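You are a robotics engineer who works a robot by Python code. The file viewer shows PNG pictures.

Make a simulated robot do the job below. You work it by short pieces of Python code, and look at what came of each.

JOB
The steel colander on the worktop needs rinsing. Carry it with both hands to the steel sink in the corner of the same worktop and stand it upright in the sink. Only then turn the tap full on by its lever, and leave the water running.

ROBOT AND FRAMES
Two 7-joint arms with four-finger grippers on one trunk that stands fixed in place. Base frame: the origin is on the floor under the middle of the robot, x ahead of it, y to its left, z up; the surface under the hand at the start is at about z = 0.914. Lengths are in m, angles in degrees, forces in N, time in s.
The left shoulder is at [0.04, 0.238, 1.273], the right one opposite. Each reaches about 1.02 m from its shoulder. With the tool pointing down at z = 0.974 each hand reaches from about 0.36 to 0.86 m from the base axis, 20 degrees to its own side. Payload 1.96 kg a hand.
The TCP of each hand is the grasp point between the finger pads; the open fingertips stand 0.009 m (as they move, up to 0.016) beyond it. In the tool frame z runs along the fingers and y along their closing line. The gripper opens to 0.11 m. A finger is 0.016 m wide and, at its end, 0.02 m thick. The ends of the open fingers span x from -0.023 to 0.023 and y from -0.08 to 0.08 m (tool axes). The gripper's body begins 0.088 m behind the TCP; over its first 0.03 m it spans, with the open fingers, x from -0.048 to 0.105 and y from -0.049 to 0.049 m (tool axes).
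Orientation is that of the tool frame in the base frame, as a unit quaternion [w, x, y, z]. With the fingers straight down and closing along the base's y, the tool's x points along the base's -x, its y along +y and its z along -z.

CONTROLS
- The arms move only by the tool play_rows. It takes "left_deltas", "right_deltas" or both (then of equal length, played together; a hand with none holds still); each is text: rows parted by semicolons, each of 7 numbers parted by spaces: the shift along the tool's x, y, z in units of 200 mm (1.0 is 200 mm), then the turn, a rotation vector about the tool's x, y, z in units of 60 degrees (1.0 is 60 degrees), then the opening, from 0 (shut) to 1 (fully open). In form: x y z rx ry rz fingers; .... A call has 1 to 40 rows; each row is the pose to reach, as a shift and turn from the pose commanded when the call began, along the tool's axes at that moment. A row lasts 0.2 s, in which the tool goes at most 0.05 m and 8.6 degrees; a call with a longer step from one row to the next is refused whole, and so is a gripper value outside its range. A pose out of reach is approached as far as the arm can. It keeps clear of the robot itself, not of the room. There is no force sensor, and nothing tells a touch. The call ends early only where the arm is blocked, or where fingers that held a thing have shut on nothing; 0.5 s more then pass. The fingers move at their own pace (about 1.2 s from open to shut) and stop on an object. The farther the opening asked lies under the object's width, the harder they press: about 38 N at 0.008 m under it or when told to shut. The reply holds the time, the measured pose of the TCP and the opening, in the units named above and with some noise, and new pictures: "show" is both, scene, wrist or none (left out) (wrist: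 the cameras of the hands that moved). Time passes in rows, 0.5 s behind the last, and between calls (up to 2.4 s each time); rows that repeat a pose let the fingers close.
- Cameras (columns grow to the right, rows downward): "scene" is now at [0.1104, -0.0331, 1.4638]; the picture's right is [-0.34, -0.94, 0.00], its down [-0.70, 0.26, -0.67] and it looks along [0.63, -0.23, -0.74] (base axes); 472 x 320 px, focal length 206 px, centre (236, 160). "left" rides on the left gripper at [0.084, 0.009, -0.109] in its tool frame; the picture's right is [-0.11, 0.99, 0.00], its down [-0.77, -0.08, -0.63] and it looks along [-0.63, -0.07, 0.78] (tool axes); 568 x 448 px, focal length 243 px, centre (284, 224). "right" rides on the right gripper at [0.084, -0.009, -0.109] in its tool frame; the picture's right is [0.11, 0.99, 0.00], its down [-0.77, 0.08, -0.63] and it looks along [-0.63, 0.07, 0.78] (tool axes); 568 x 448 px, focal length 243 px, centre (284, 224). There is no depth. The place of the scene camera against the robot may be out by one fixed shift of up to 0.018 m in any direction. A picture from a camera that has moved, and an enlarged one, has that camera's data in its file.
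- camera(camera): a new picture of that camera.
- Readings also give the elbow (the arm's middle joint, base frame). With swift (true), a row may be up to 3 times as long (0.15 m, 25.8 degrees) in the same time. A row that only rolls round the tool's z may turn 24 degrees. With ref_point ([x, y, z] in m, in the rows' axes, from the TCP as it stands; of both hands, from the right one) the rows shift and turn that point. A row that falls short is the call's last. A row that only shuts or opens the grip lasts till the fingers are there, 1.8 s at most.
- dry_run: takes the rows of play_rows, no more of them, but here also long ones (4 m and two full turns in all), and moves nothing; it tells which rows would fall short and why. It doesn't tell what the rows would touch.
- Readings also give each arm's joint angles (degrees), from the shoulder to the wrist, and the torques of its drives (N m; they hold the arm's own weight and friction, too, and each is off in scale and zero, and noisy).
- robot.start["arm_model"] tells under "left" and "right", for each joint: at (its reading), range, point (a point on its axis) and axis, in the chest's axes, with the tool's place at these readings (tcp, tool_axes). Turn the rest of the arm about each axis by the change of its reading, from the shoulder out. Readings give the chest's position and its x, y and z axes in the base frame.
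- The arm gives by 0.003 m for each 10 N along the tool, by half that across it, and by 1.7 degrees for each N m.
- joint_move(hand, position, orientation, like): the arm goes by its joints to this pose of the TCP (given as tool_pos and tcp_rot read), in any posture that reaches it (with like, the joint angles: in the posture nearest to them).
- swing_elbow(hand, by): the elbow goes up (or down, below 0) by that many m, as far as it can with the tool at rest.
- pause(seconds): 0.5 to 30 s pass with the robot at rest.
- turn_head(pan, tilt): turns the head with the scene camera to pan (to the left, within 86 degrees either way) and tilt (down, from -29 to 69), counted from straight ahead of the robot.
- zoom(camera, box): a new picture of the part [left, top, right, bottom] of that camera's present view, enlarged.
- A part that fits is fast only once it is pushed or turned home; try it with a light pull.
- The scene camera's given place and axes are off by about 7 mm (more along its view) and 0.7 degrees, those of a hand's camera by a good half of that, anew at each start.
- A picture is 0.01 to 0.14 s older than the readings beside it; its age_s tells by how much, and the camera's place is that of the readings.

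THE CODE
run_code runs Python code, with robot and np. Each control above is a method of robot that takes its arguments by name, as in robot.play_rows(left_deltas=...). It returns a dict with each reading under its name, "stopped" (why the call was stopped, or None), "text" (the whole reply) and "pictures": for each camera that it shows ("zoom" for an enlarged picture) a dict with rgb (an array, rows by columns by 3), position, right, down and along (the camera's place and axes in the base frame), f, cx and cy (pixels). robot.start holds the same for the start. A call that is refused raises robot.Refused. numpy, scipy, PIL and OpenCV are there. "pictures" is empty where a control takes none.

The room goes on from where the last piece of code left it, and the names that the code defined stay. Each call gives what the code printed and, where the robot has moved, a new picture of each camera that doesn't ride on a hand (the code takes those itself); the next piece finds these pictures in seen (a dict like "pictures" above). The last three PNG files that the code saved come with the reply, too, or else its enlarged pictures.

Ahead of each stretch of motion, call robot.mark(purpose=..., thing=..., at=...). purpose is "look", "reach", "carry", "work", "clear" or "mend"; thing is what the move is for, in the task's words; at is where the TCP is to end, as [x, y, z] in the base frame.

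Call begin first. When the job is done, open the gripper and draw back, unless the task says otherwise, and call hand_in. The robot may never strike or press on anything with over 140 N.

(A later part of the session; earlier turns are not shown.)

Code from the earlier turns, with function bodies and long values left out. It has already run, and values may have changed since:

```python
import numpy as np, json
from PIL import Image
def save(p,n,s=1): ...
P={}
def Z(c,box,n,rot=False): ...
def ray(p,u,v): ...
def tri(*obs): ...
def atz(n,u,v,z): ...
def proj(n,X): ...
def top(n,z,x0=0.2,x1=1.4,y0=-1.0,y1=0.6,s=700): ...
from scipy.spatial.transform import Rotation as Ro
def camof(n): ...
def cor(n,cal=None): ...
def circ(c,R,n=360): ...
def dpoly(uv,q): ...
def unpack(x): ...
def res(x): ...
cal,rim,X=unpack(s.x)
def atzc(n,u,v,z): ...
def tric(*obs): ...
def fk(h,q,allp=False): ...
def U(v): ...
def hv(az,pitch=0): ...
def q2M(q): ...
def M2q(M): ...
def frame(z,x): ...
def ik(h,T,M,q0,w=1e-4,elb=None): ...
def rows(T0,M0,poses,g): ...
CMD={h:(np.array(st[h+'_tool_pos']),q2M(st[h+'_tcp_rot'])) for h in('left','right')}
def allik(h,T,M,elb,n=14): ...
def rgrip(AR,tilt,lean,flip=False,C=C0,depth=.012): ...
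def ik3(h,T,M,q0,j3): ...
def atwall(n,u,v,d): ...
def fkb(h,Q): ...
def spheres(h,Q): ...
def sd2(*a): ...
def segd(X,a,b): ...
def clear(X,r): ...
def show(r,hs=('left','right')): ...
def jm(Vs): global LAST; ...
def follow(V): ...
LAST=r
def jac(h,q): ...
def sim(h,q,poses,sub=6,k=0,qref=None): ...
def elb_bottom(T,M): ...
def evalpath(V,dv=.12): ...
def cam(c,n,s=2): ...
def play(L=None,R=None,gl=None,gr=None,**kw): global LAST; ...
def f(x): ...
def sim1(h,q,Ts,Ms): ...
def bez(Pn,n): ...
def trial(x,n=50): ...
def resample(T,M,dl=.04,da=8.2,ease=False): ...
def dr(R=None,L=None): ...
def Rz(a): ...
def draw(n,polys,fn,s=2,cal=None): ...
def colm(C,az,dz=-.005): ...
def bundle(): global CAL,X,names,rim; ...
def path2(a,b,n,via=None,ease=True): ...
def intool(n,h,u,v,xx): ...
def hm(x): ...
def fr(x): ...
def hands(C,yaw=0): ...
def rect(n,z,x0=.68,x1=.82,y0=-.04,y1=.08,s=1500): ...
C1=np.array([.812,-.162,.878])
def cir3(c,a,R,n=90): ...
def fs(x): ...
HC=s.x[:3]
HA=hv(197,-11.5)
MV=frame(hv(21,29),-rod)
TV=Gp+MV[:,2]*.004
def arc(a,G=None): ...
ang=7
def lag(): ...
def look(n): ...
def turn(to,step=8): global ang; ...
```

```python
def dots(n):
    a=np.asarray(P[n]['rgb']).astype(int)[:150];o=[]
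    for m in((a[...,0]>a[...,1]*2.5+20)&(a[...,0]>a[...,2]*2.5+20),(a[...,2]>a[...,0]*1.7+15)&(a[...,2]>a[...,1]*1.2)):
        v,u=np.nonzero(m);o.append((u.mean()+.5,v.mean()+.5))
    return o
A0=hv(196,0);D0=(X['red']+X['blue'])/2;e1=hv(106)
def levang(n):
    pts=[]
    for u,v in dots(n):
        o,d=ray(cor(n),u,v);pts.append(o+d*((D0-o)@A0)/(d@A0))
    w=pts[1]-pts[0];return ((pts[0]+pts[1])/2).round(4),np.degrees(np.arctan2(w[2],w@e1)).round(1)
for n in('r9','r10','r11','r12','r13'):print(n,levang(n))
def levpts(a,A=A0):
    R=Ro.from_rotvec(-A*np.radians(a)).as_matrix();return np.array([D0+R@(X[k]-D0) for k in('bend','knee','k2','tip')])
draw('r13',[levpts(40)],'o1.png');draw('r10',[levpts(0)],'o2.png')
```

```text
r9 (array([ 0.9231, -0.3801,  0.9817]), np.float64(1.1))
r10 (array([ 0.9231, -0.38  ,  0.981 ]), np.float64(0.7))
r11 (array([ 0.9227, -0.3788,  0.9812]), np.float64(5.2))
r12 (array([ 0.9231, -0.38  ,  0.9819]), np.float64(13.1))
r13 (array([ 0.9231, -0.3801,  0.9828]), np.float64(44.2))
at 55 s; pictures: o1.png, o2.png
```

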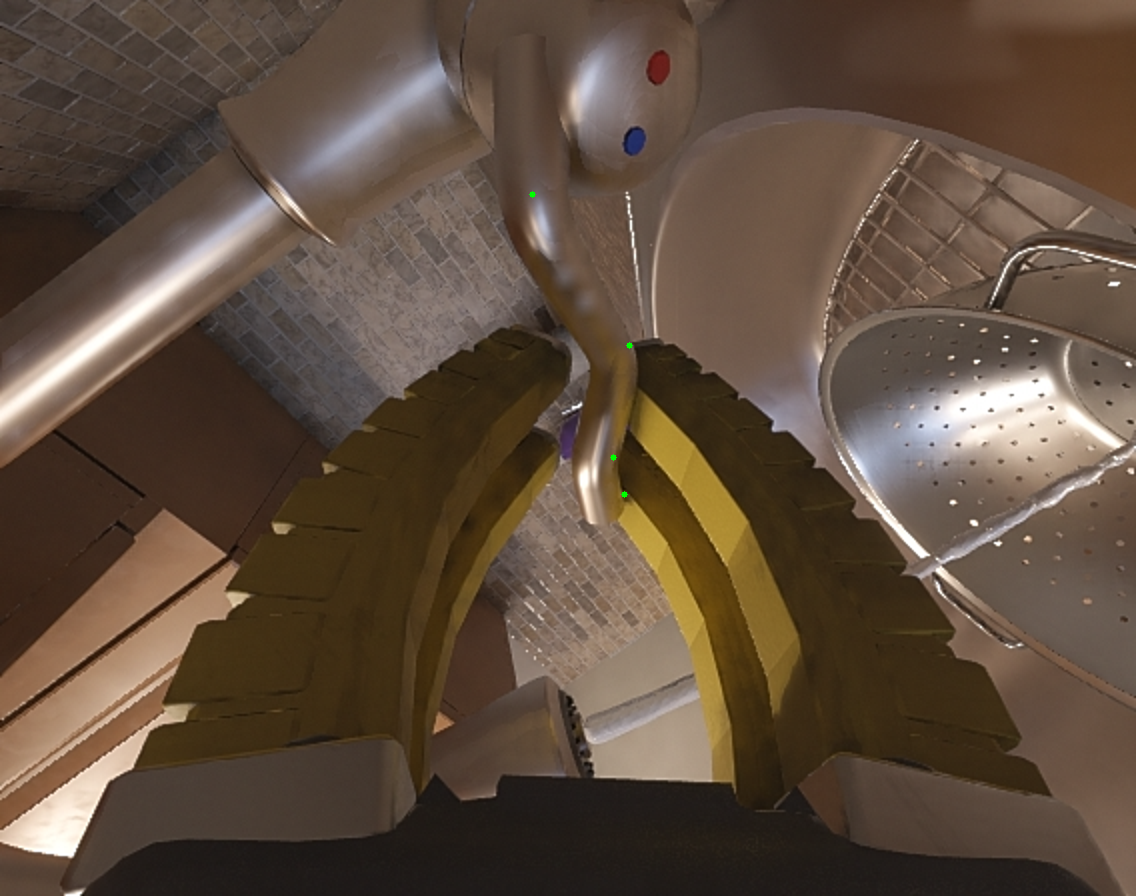

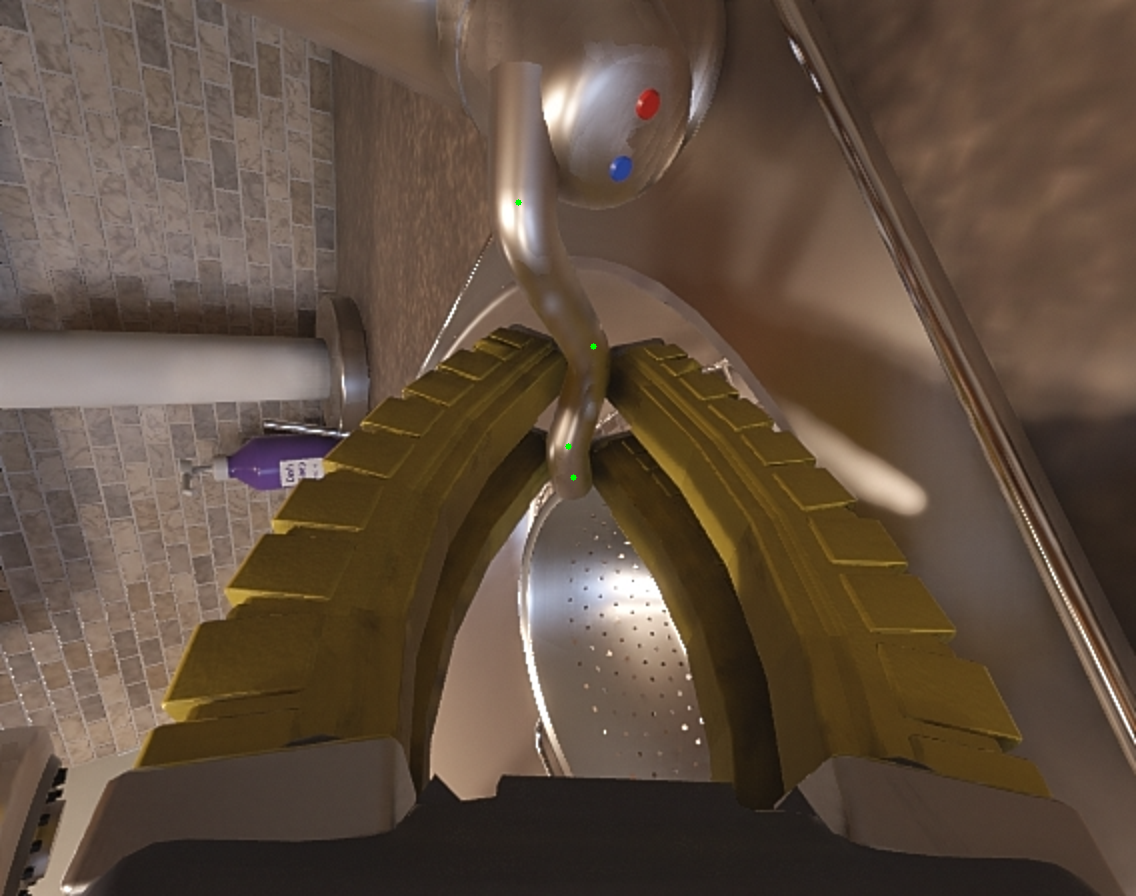

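```python
G46=CMD['right'];HC=np.array([.9231,-.381,.982]);HA=A0
def arc(a):
    R=Ro.from_rotvec(-HA*np.radians(a-46)).as_matrix();return HC+R@(G46[0]-HC),R@G46[1]
robot.mark(purpose='work',thing='tap lever',at=[float(v) for v in arc(60)[0].round(3)])
la=44.2
while ang<100:
    t0=np.array(LAST['right_joint torques'])
    r=play(R=[arc(ang+3),arc(ang+6)],gr=.06);ang+=6
    P['rx']=robot.camera(camera='right')['pictures']['right'];c_,l1=levang('rx');dt=np.linalg.norm(np.array(r['right_joint torques'])-t0)
    print('ANG',ang,'lever',l1,c_,'dtau',dt.round(1));stall=l1-la<3;la=l1
    if r['stopped'] or stall or dt>6:break
look('r14')
```

```text
right err [-0.0006  0.0029 -0.0069] [-0.7 -0.   0.3]
t 56.0 stopped None
right [0.9128, -0.3218, 1.0216] [0.576, -0.542, 0.608, -0.066] w 0.0109 q [58.4, 29.2, -35.5, 47.4, 109.0, -47.0, -92.0] tau [46.74, 12.28, 14.36, 10.32, 2.2, 3.42, 0.34] elb [0.3896, -0.4383, 1.0889]
ANG 52 lever 43.0 [ 0.9231 -0.3803  0.9835] dtau 11.5
sr14 (320, 472, 3) 597.9 209.8 189.1
lr14 (448, 568, 3) 906.4 653.6 761.6
at 57 s; pictures: scene, cmp.png, sr14.png, lr14.png
```

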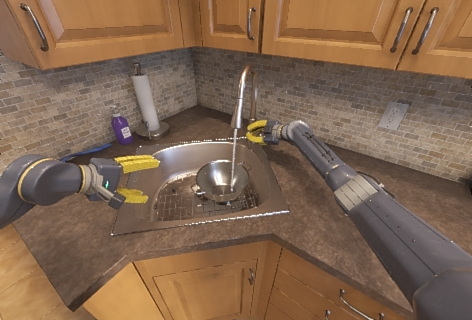

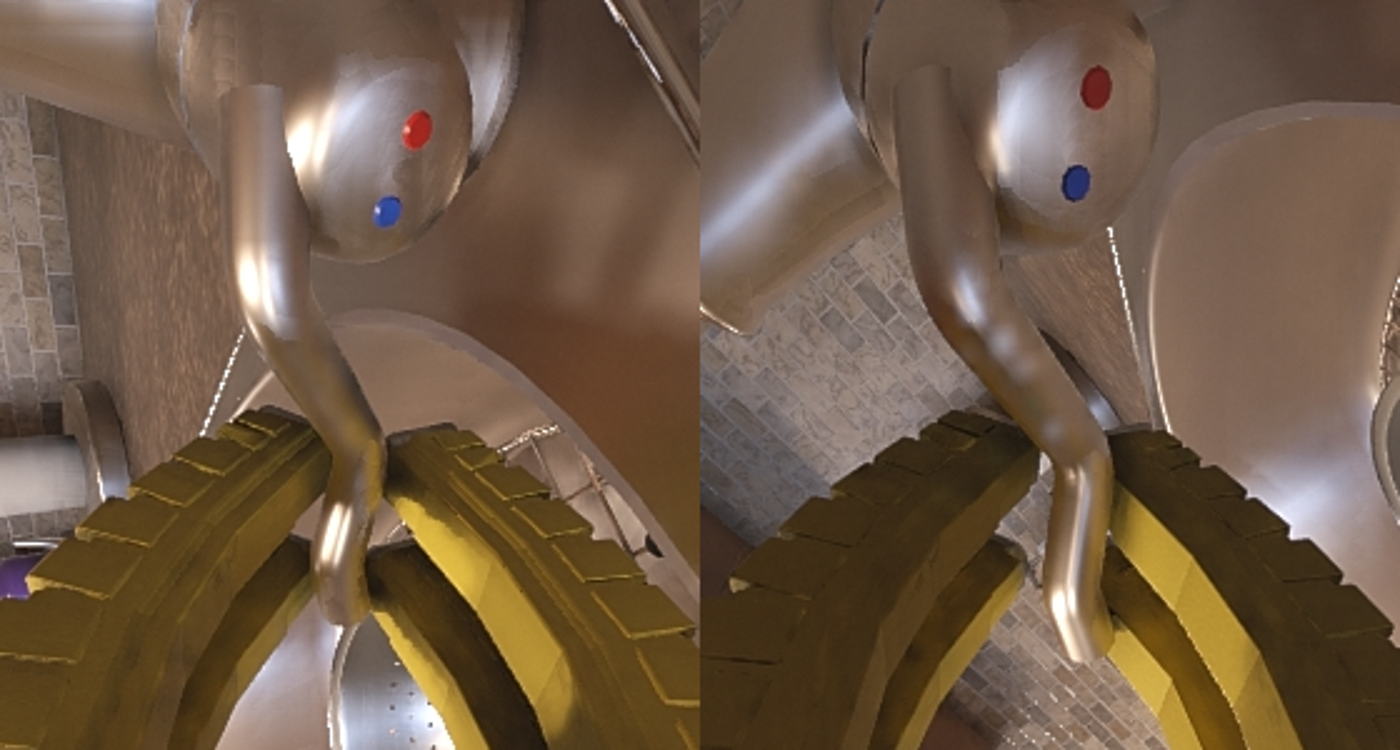

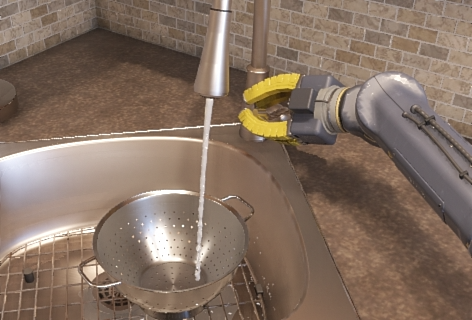

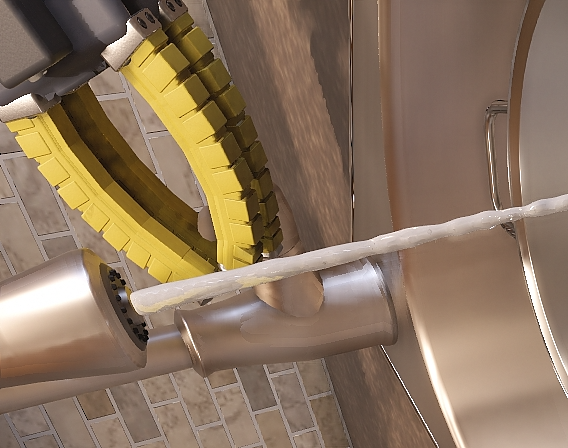

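```python
G=arc(46);Tb=G[0]-G[1][:,2]*.06
end=(np.array([.70,-.46,1.11]),G[1])
robot.mark(purpose='clear',thing='tap lever',at=[float(v) for v in end[0]])
pr=[CMD['right'],G,(G[0]-G[1][:,2]*.015,G[1]),(G[0]-G[1][:,2]*.035,G[1]),(Tb,G[1])]+path2((Tb,G[1]),end,6)
Q=sim('right',np.array(LAST['right_joint angles']),pr,sub=2);print(fkb('right',Q)[2][3][:,2].min(),dr(pr))
r=play(R=pr,gr=[.42]*5+list(np.linspace(.5,.8,6)))
r=robot.pause(seconds=1.0)
cam('right','r15');print(levang('r15') if False else '')
draw('r15',[levpts(45)],'o1.png');Z('scene',[150,60,330,225],'s16');Z('left',[110,20,260,140],'l16');draw('l16',[levpts(45)],'o2.png',1)
```

```text
1.0857263486904432 every row is in reach
right err [-0.0001 -0.0005  0.0025] [-0.2  0.  -0.1]
t 60.5 stopped None
right [0.6999, -0.4605, 1.1125] [0.559, -0.565, 0.598, -0.103] w 0.0887 q [39.5, 66.0, -31.9, 92.8, 111.6, -41.6, -73.7] tau [19.42, 18.54, 12.55, 3.68, 0.32, 1.03, 0.1] elb [0.1857, -0.6389, 1.1419]

s16 (320, 472, 3) 398.6 228.2 193.9
l16 (448, 568, 3) 906.4 653.6 761.6
at 63 s; pictures: scene, s16.png, l16.png, o2.png
```

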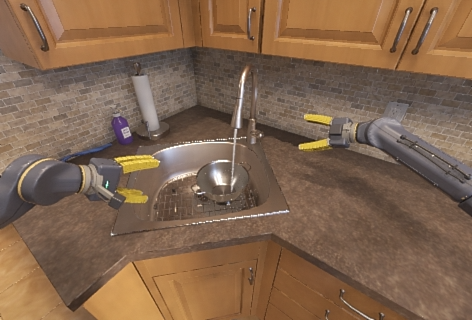

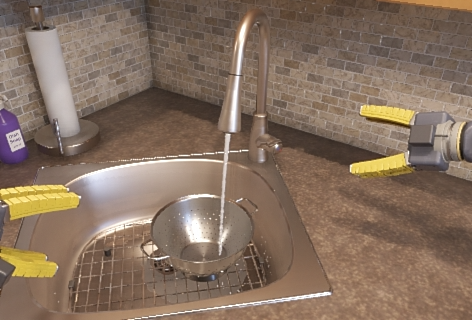

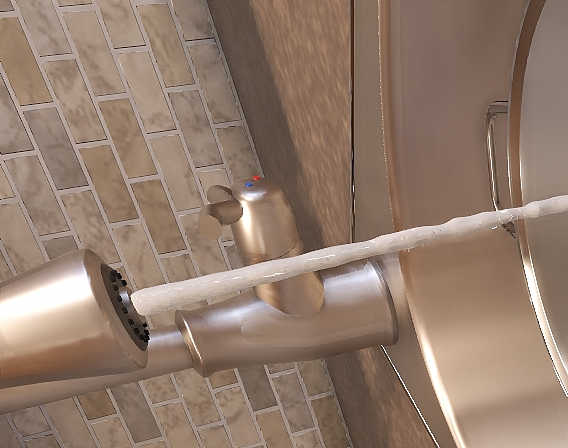

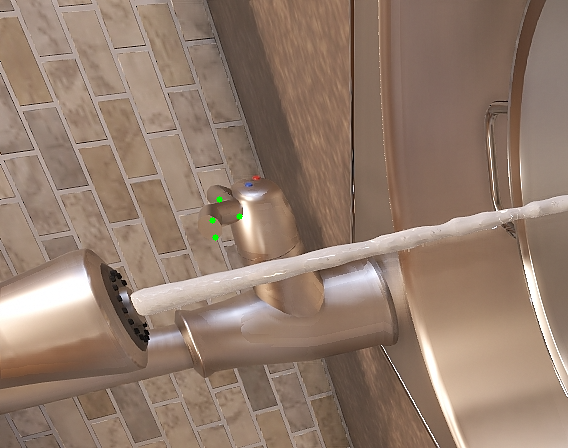

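```python
u,v=proj(cor('r15'),levpts(45)[1])[0];Z('right',[int(u-60),max(0,int(v-60)),int(u+60),int(v+60)],'r16');draw('r16',[levpts(45)],'o1.png')
cam('left','l17');draw('l17',[circ(C1,.12,60),circ(C1-[0,0,.1235],.059,30)],'o2.png')
```

```text
r16 (448, 568, 3) 906.4 265.3 757.9
at 66 s; pictures: o1.png, l17.png, o2.png
```

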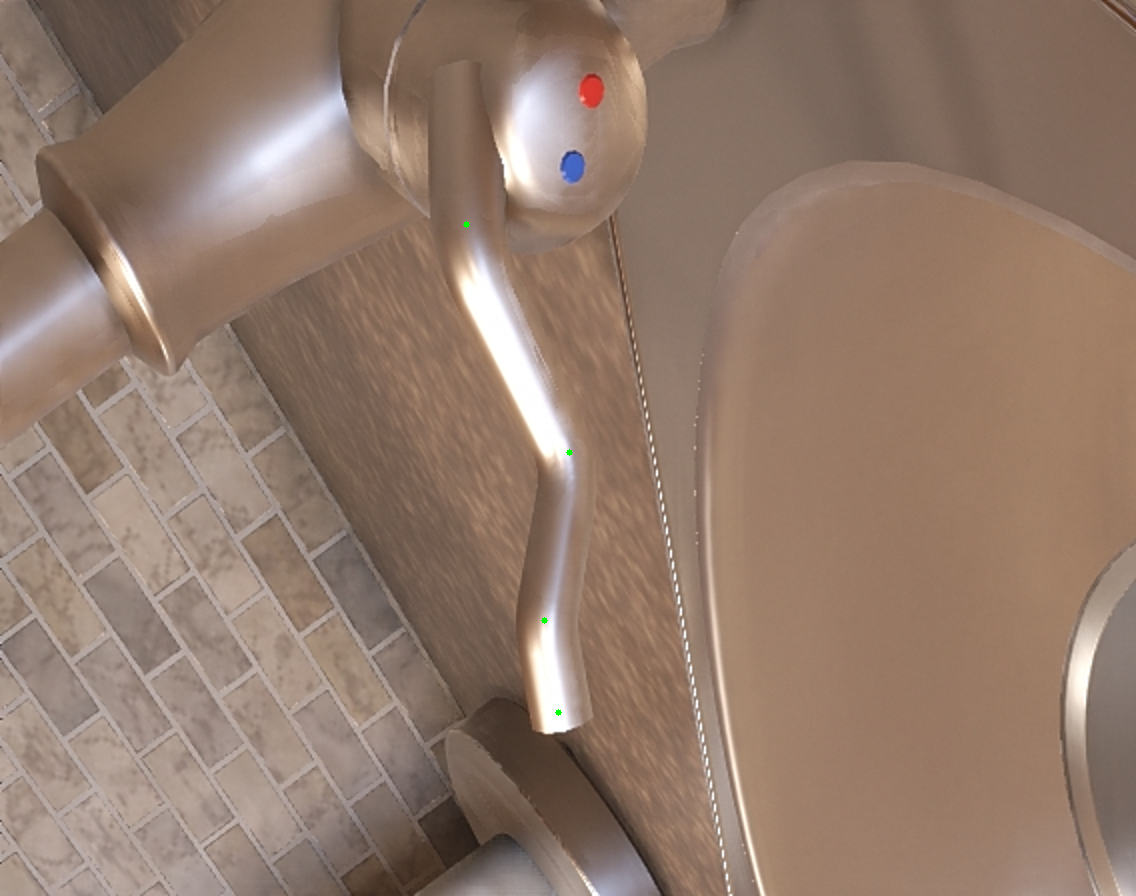

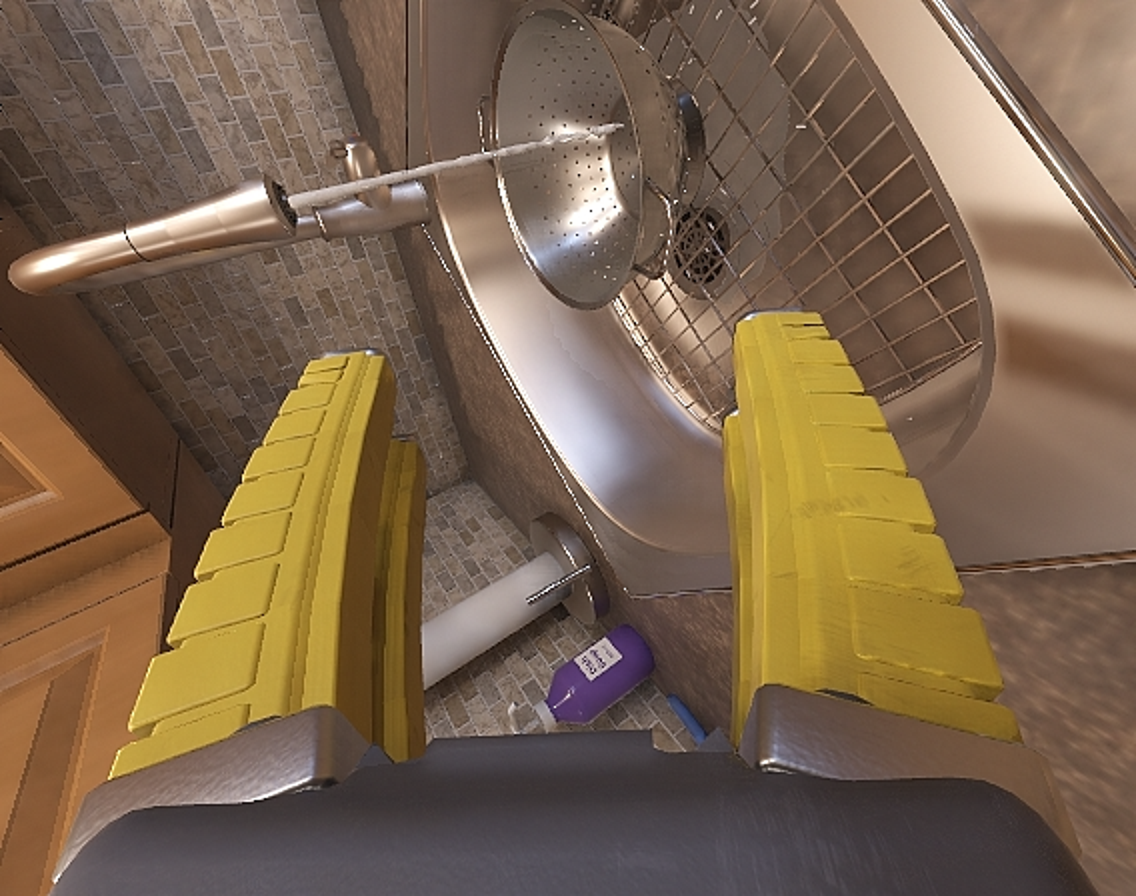

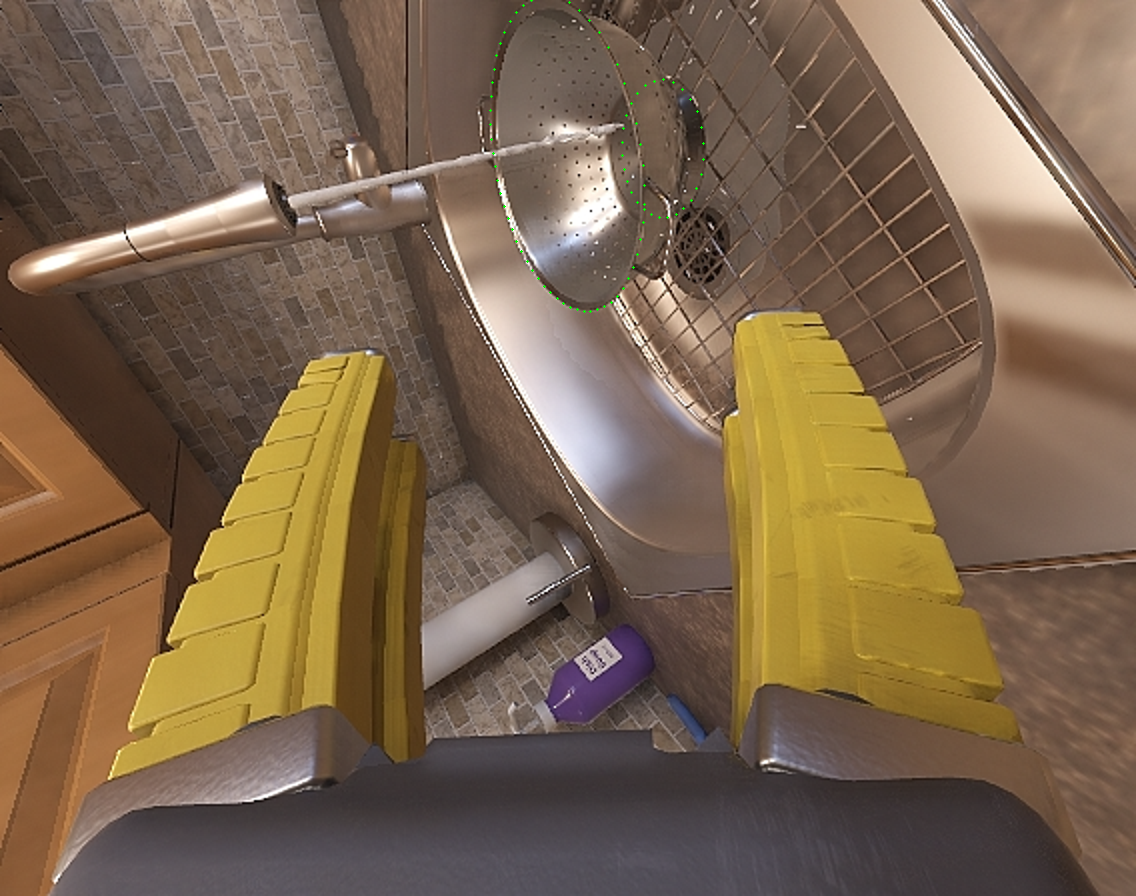

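Request:
hand_in()

```text
Handed in.
```

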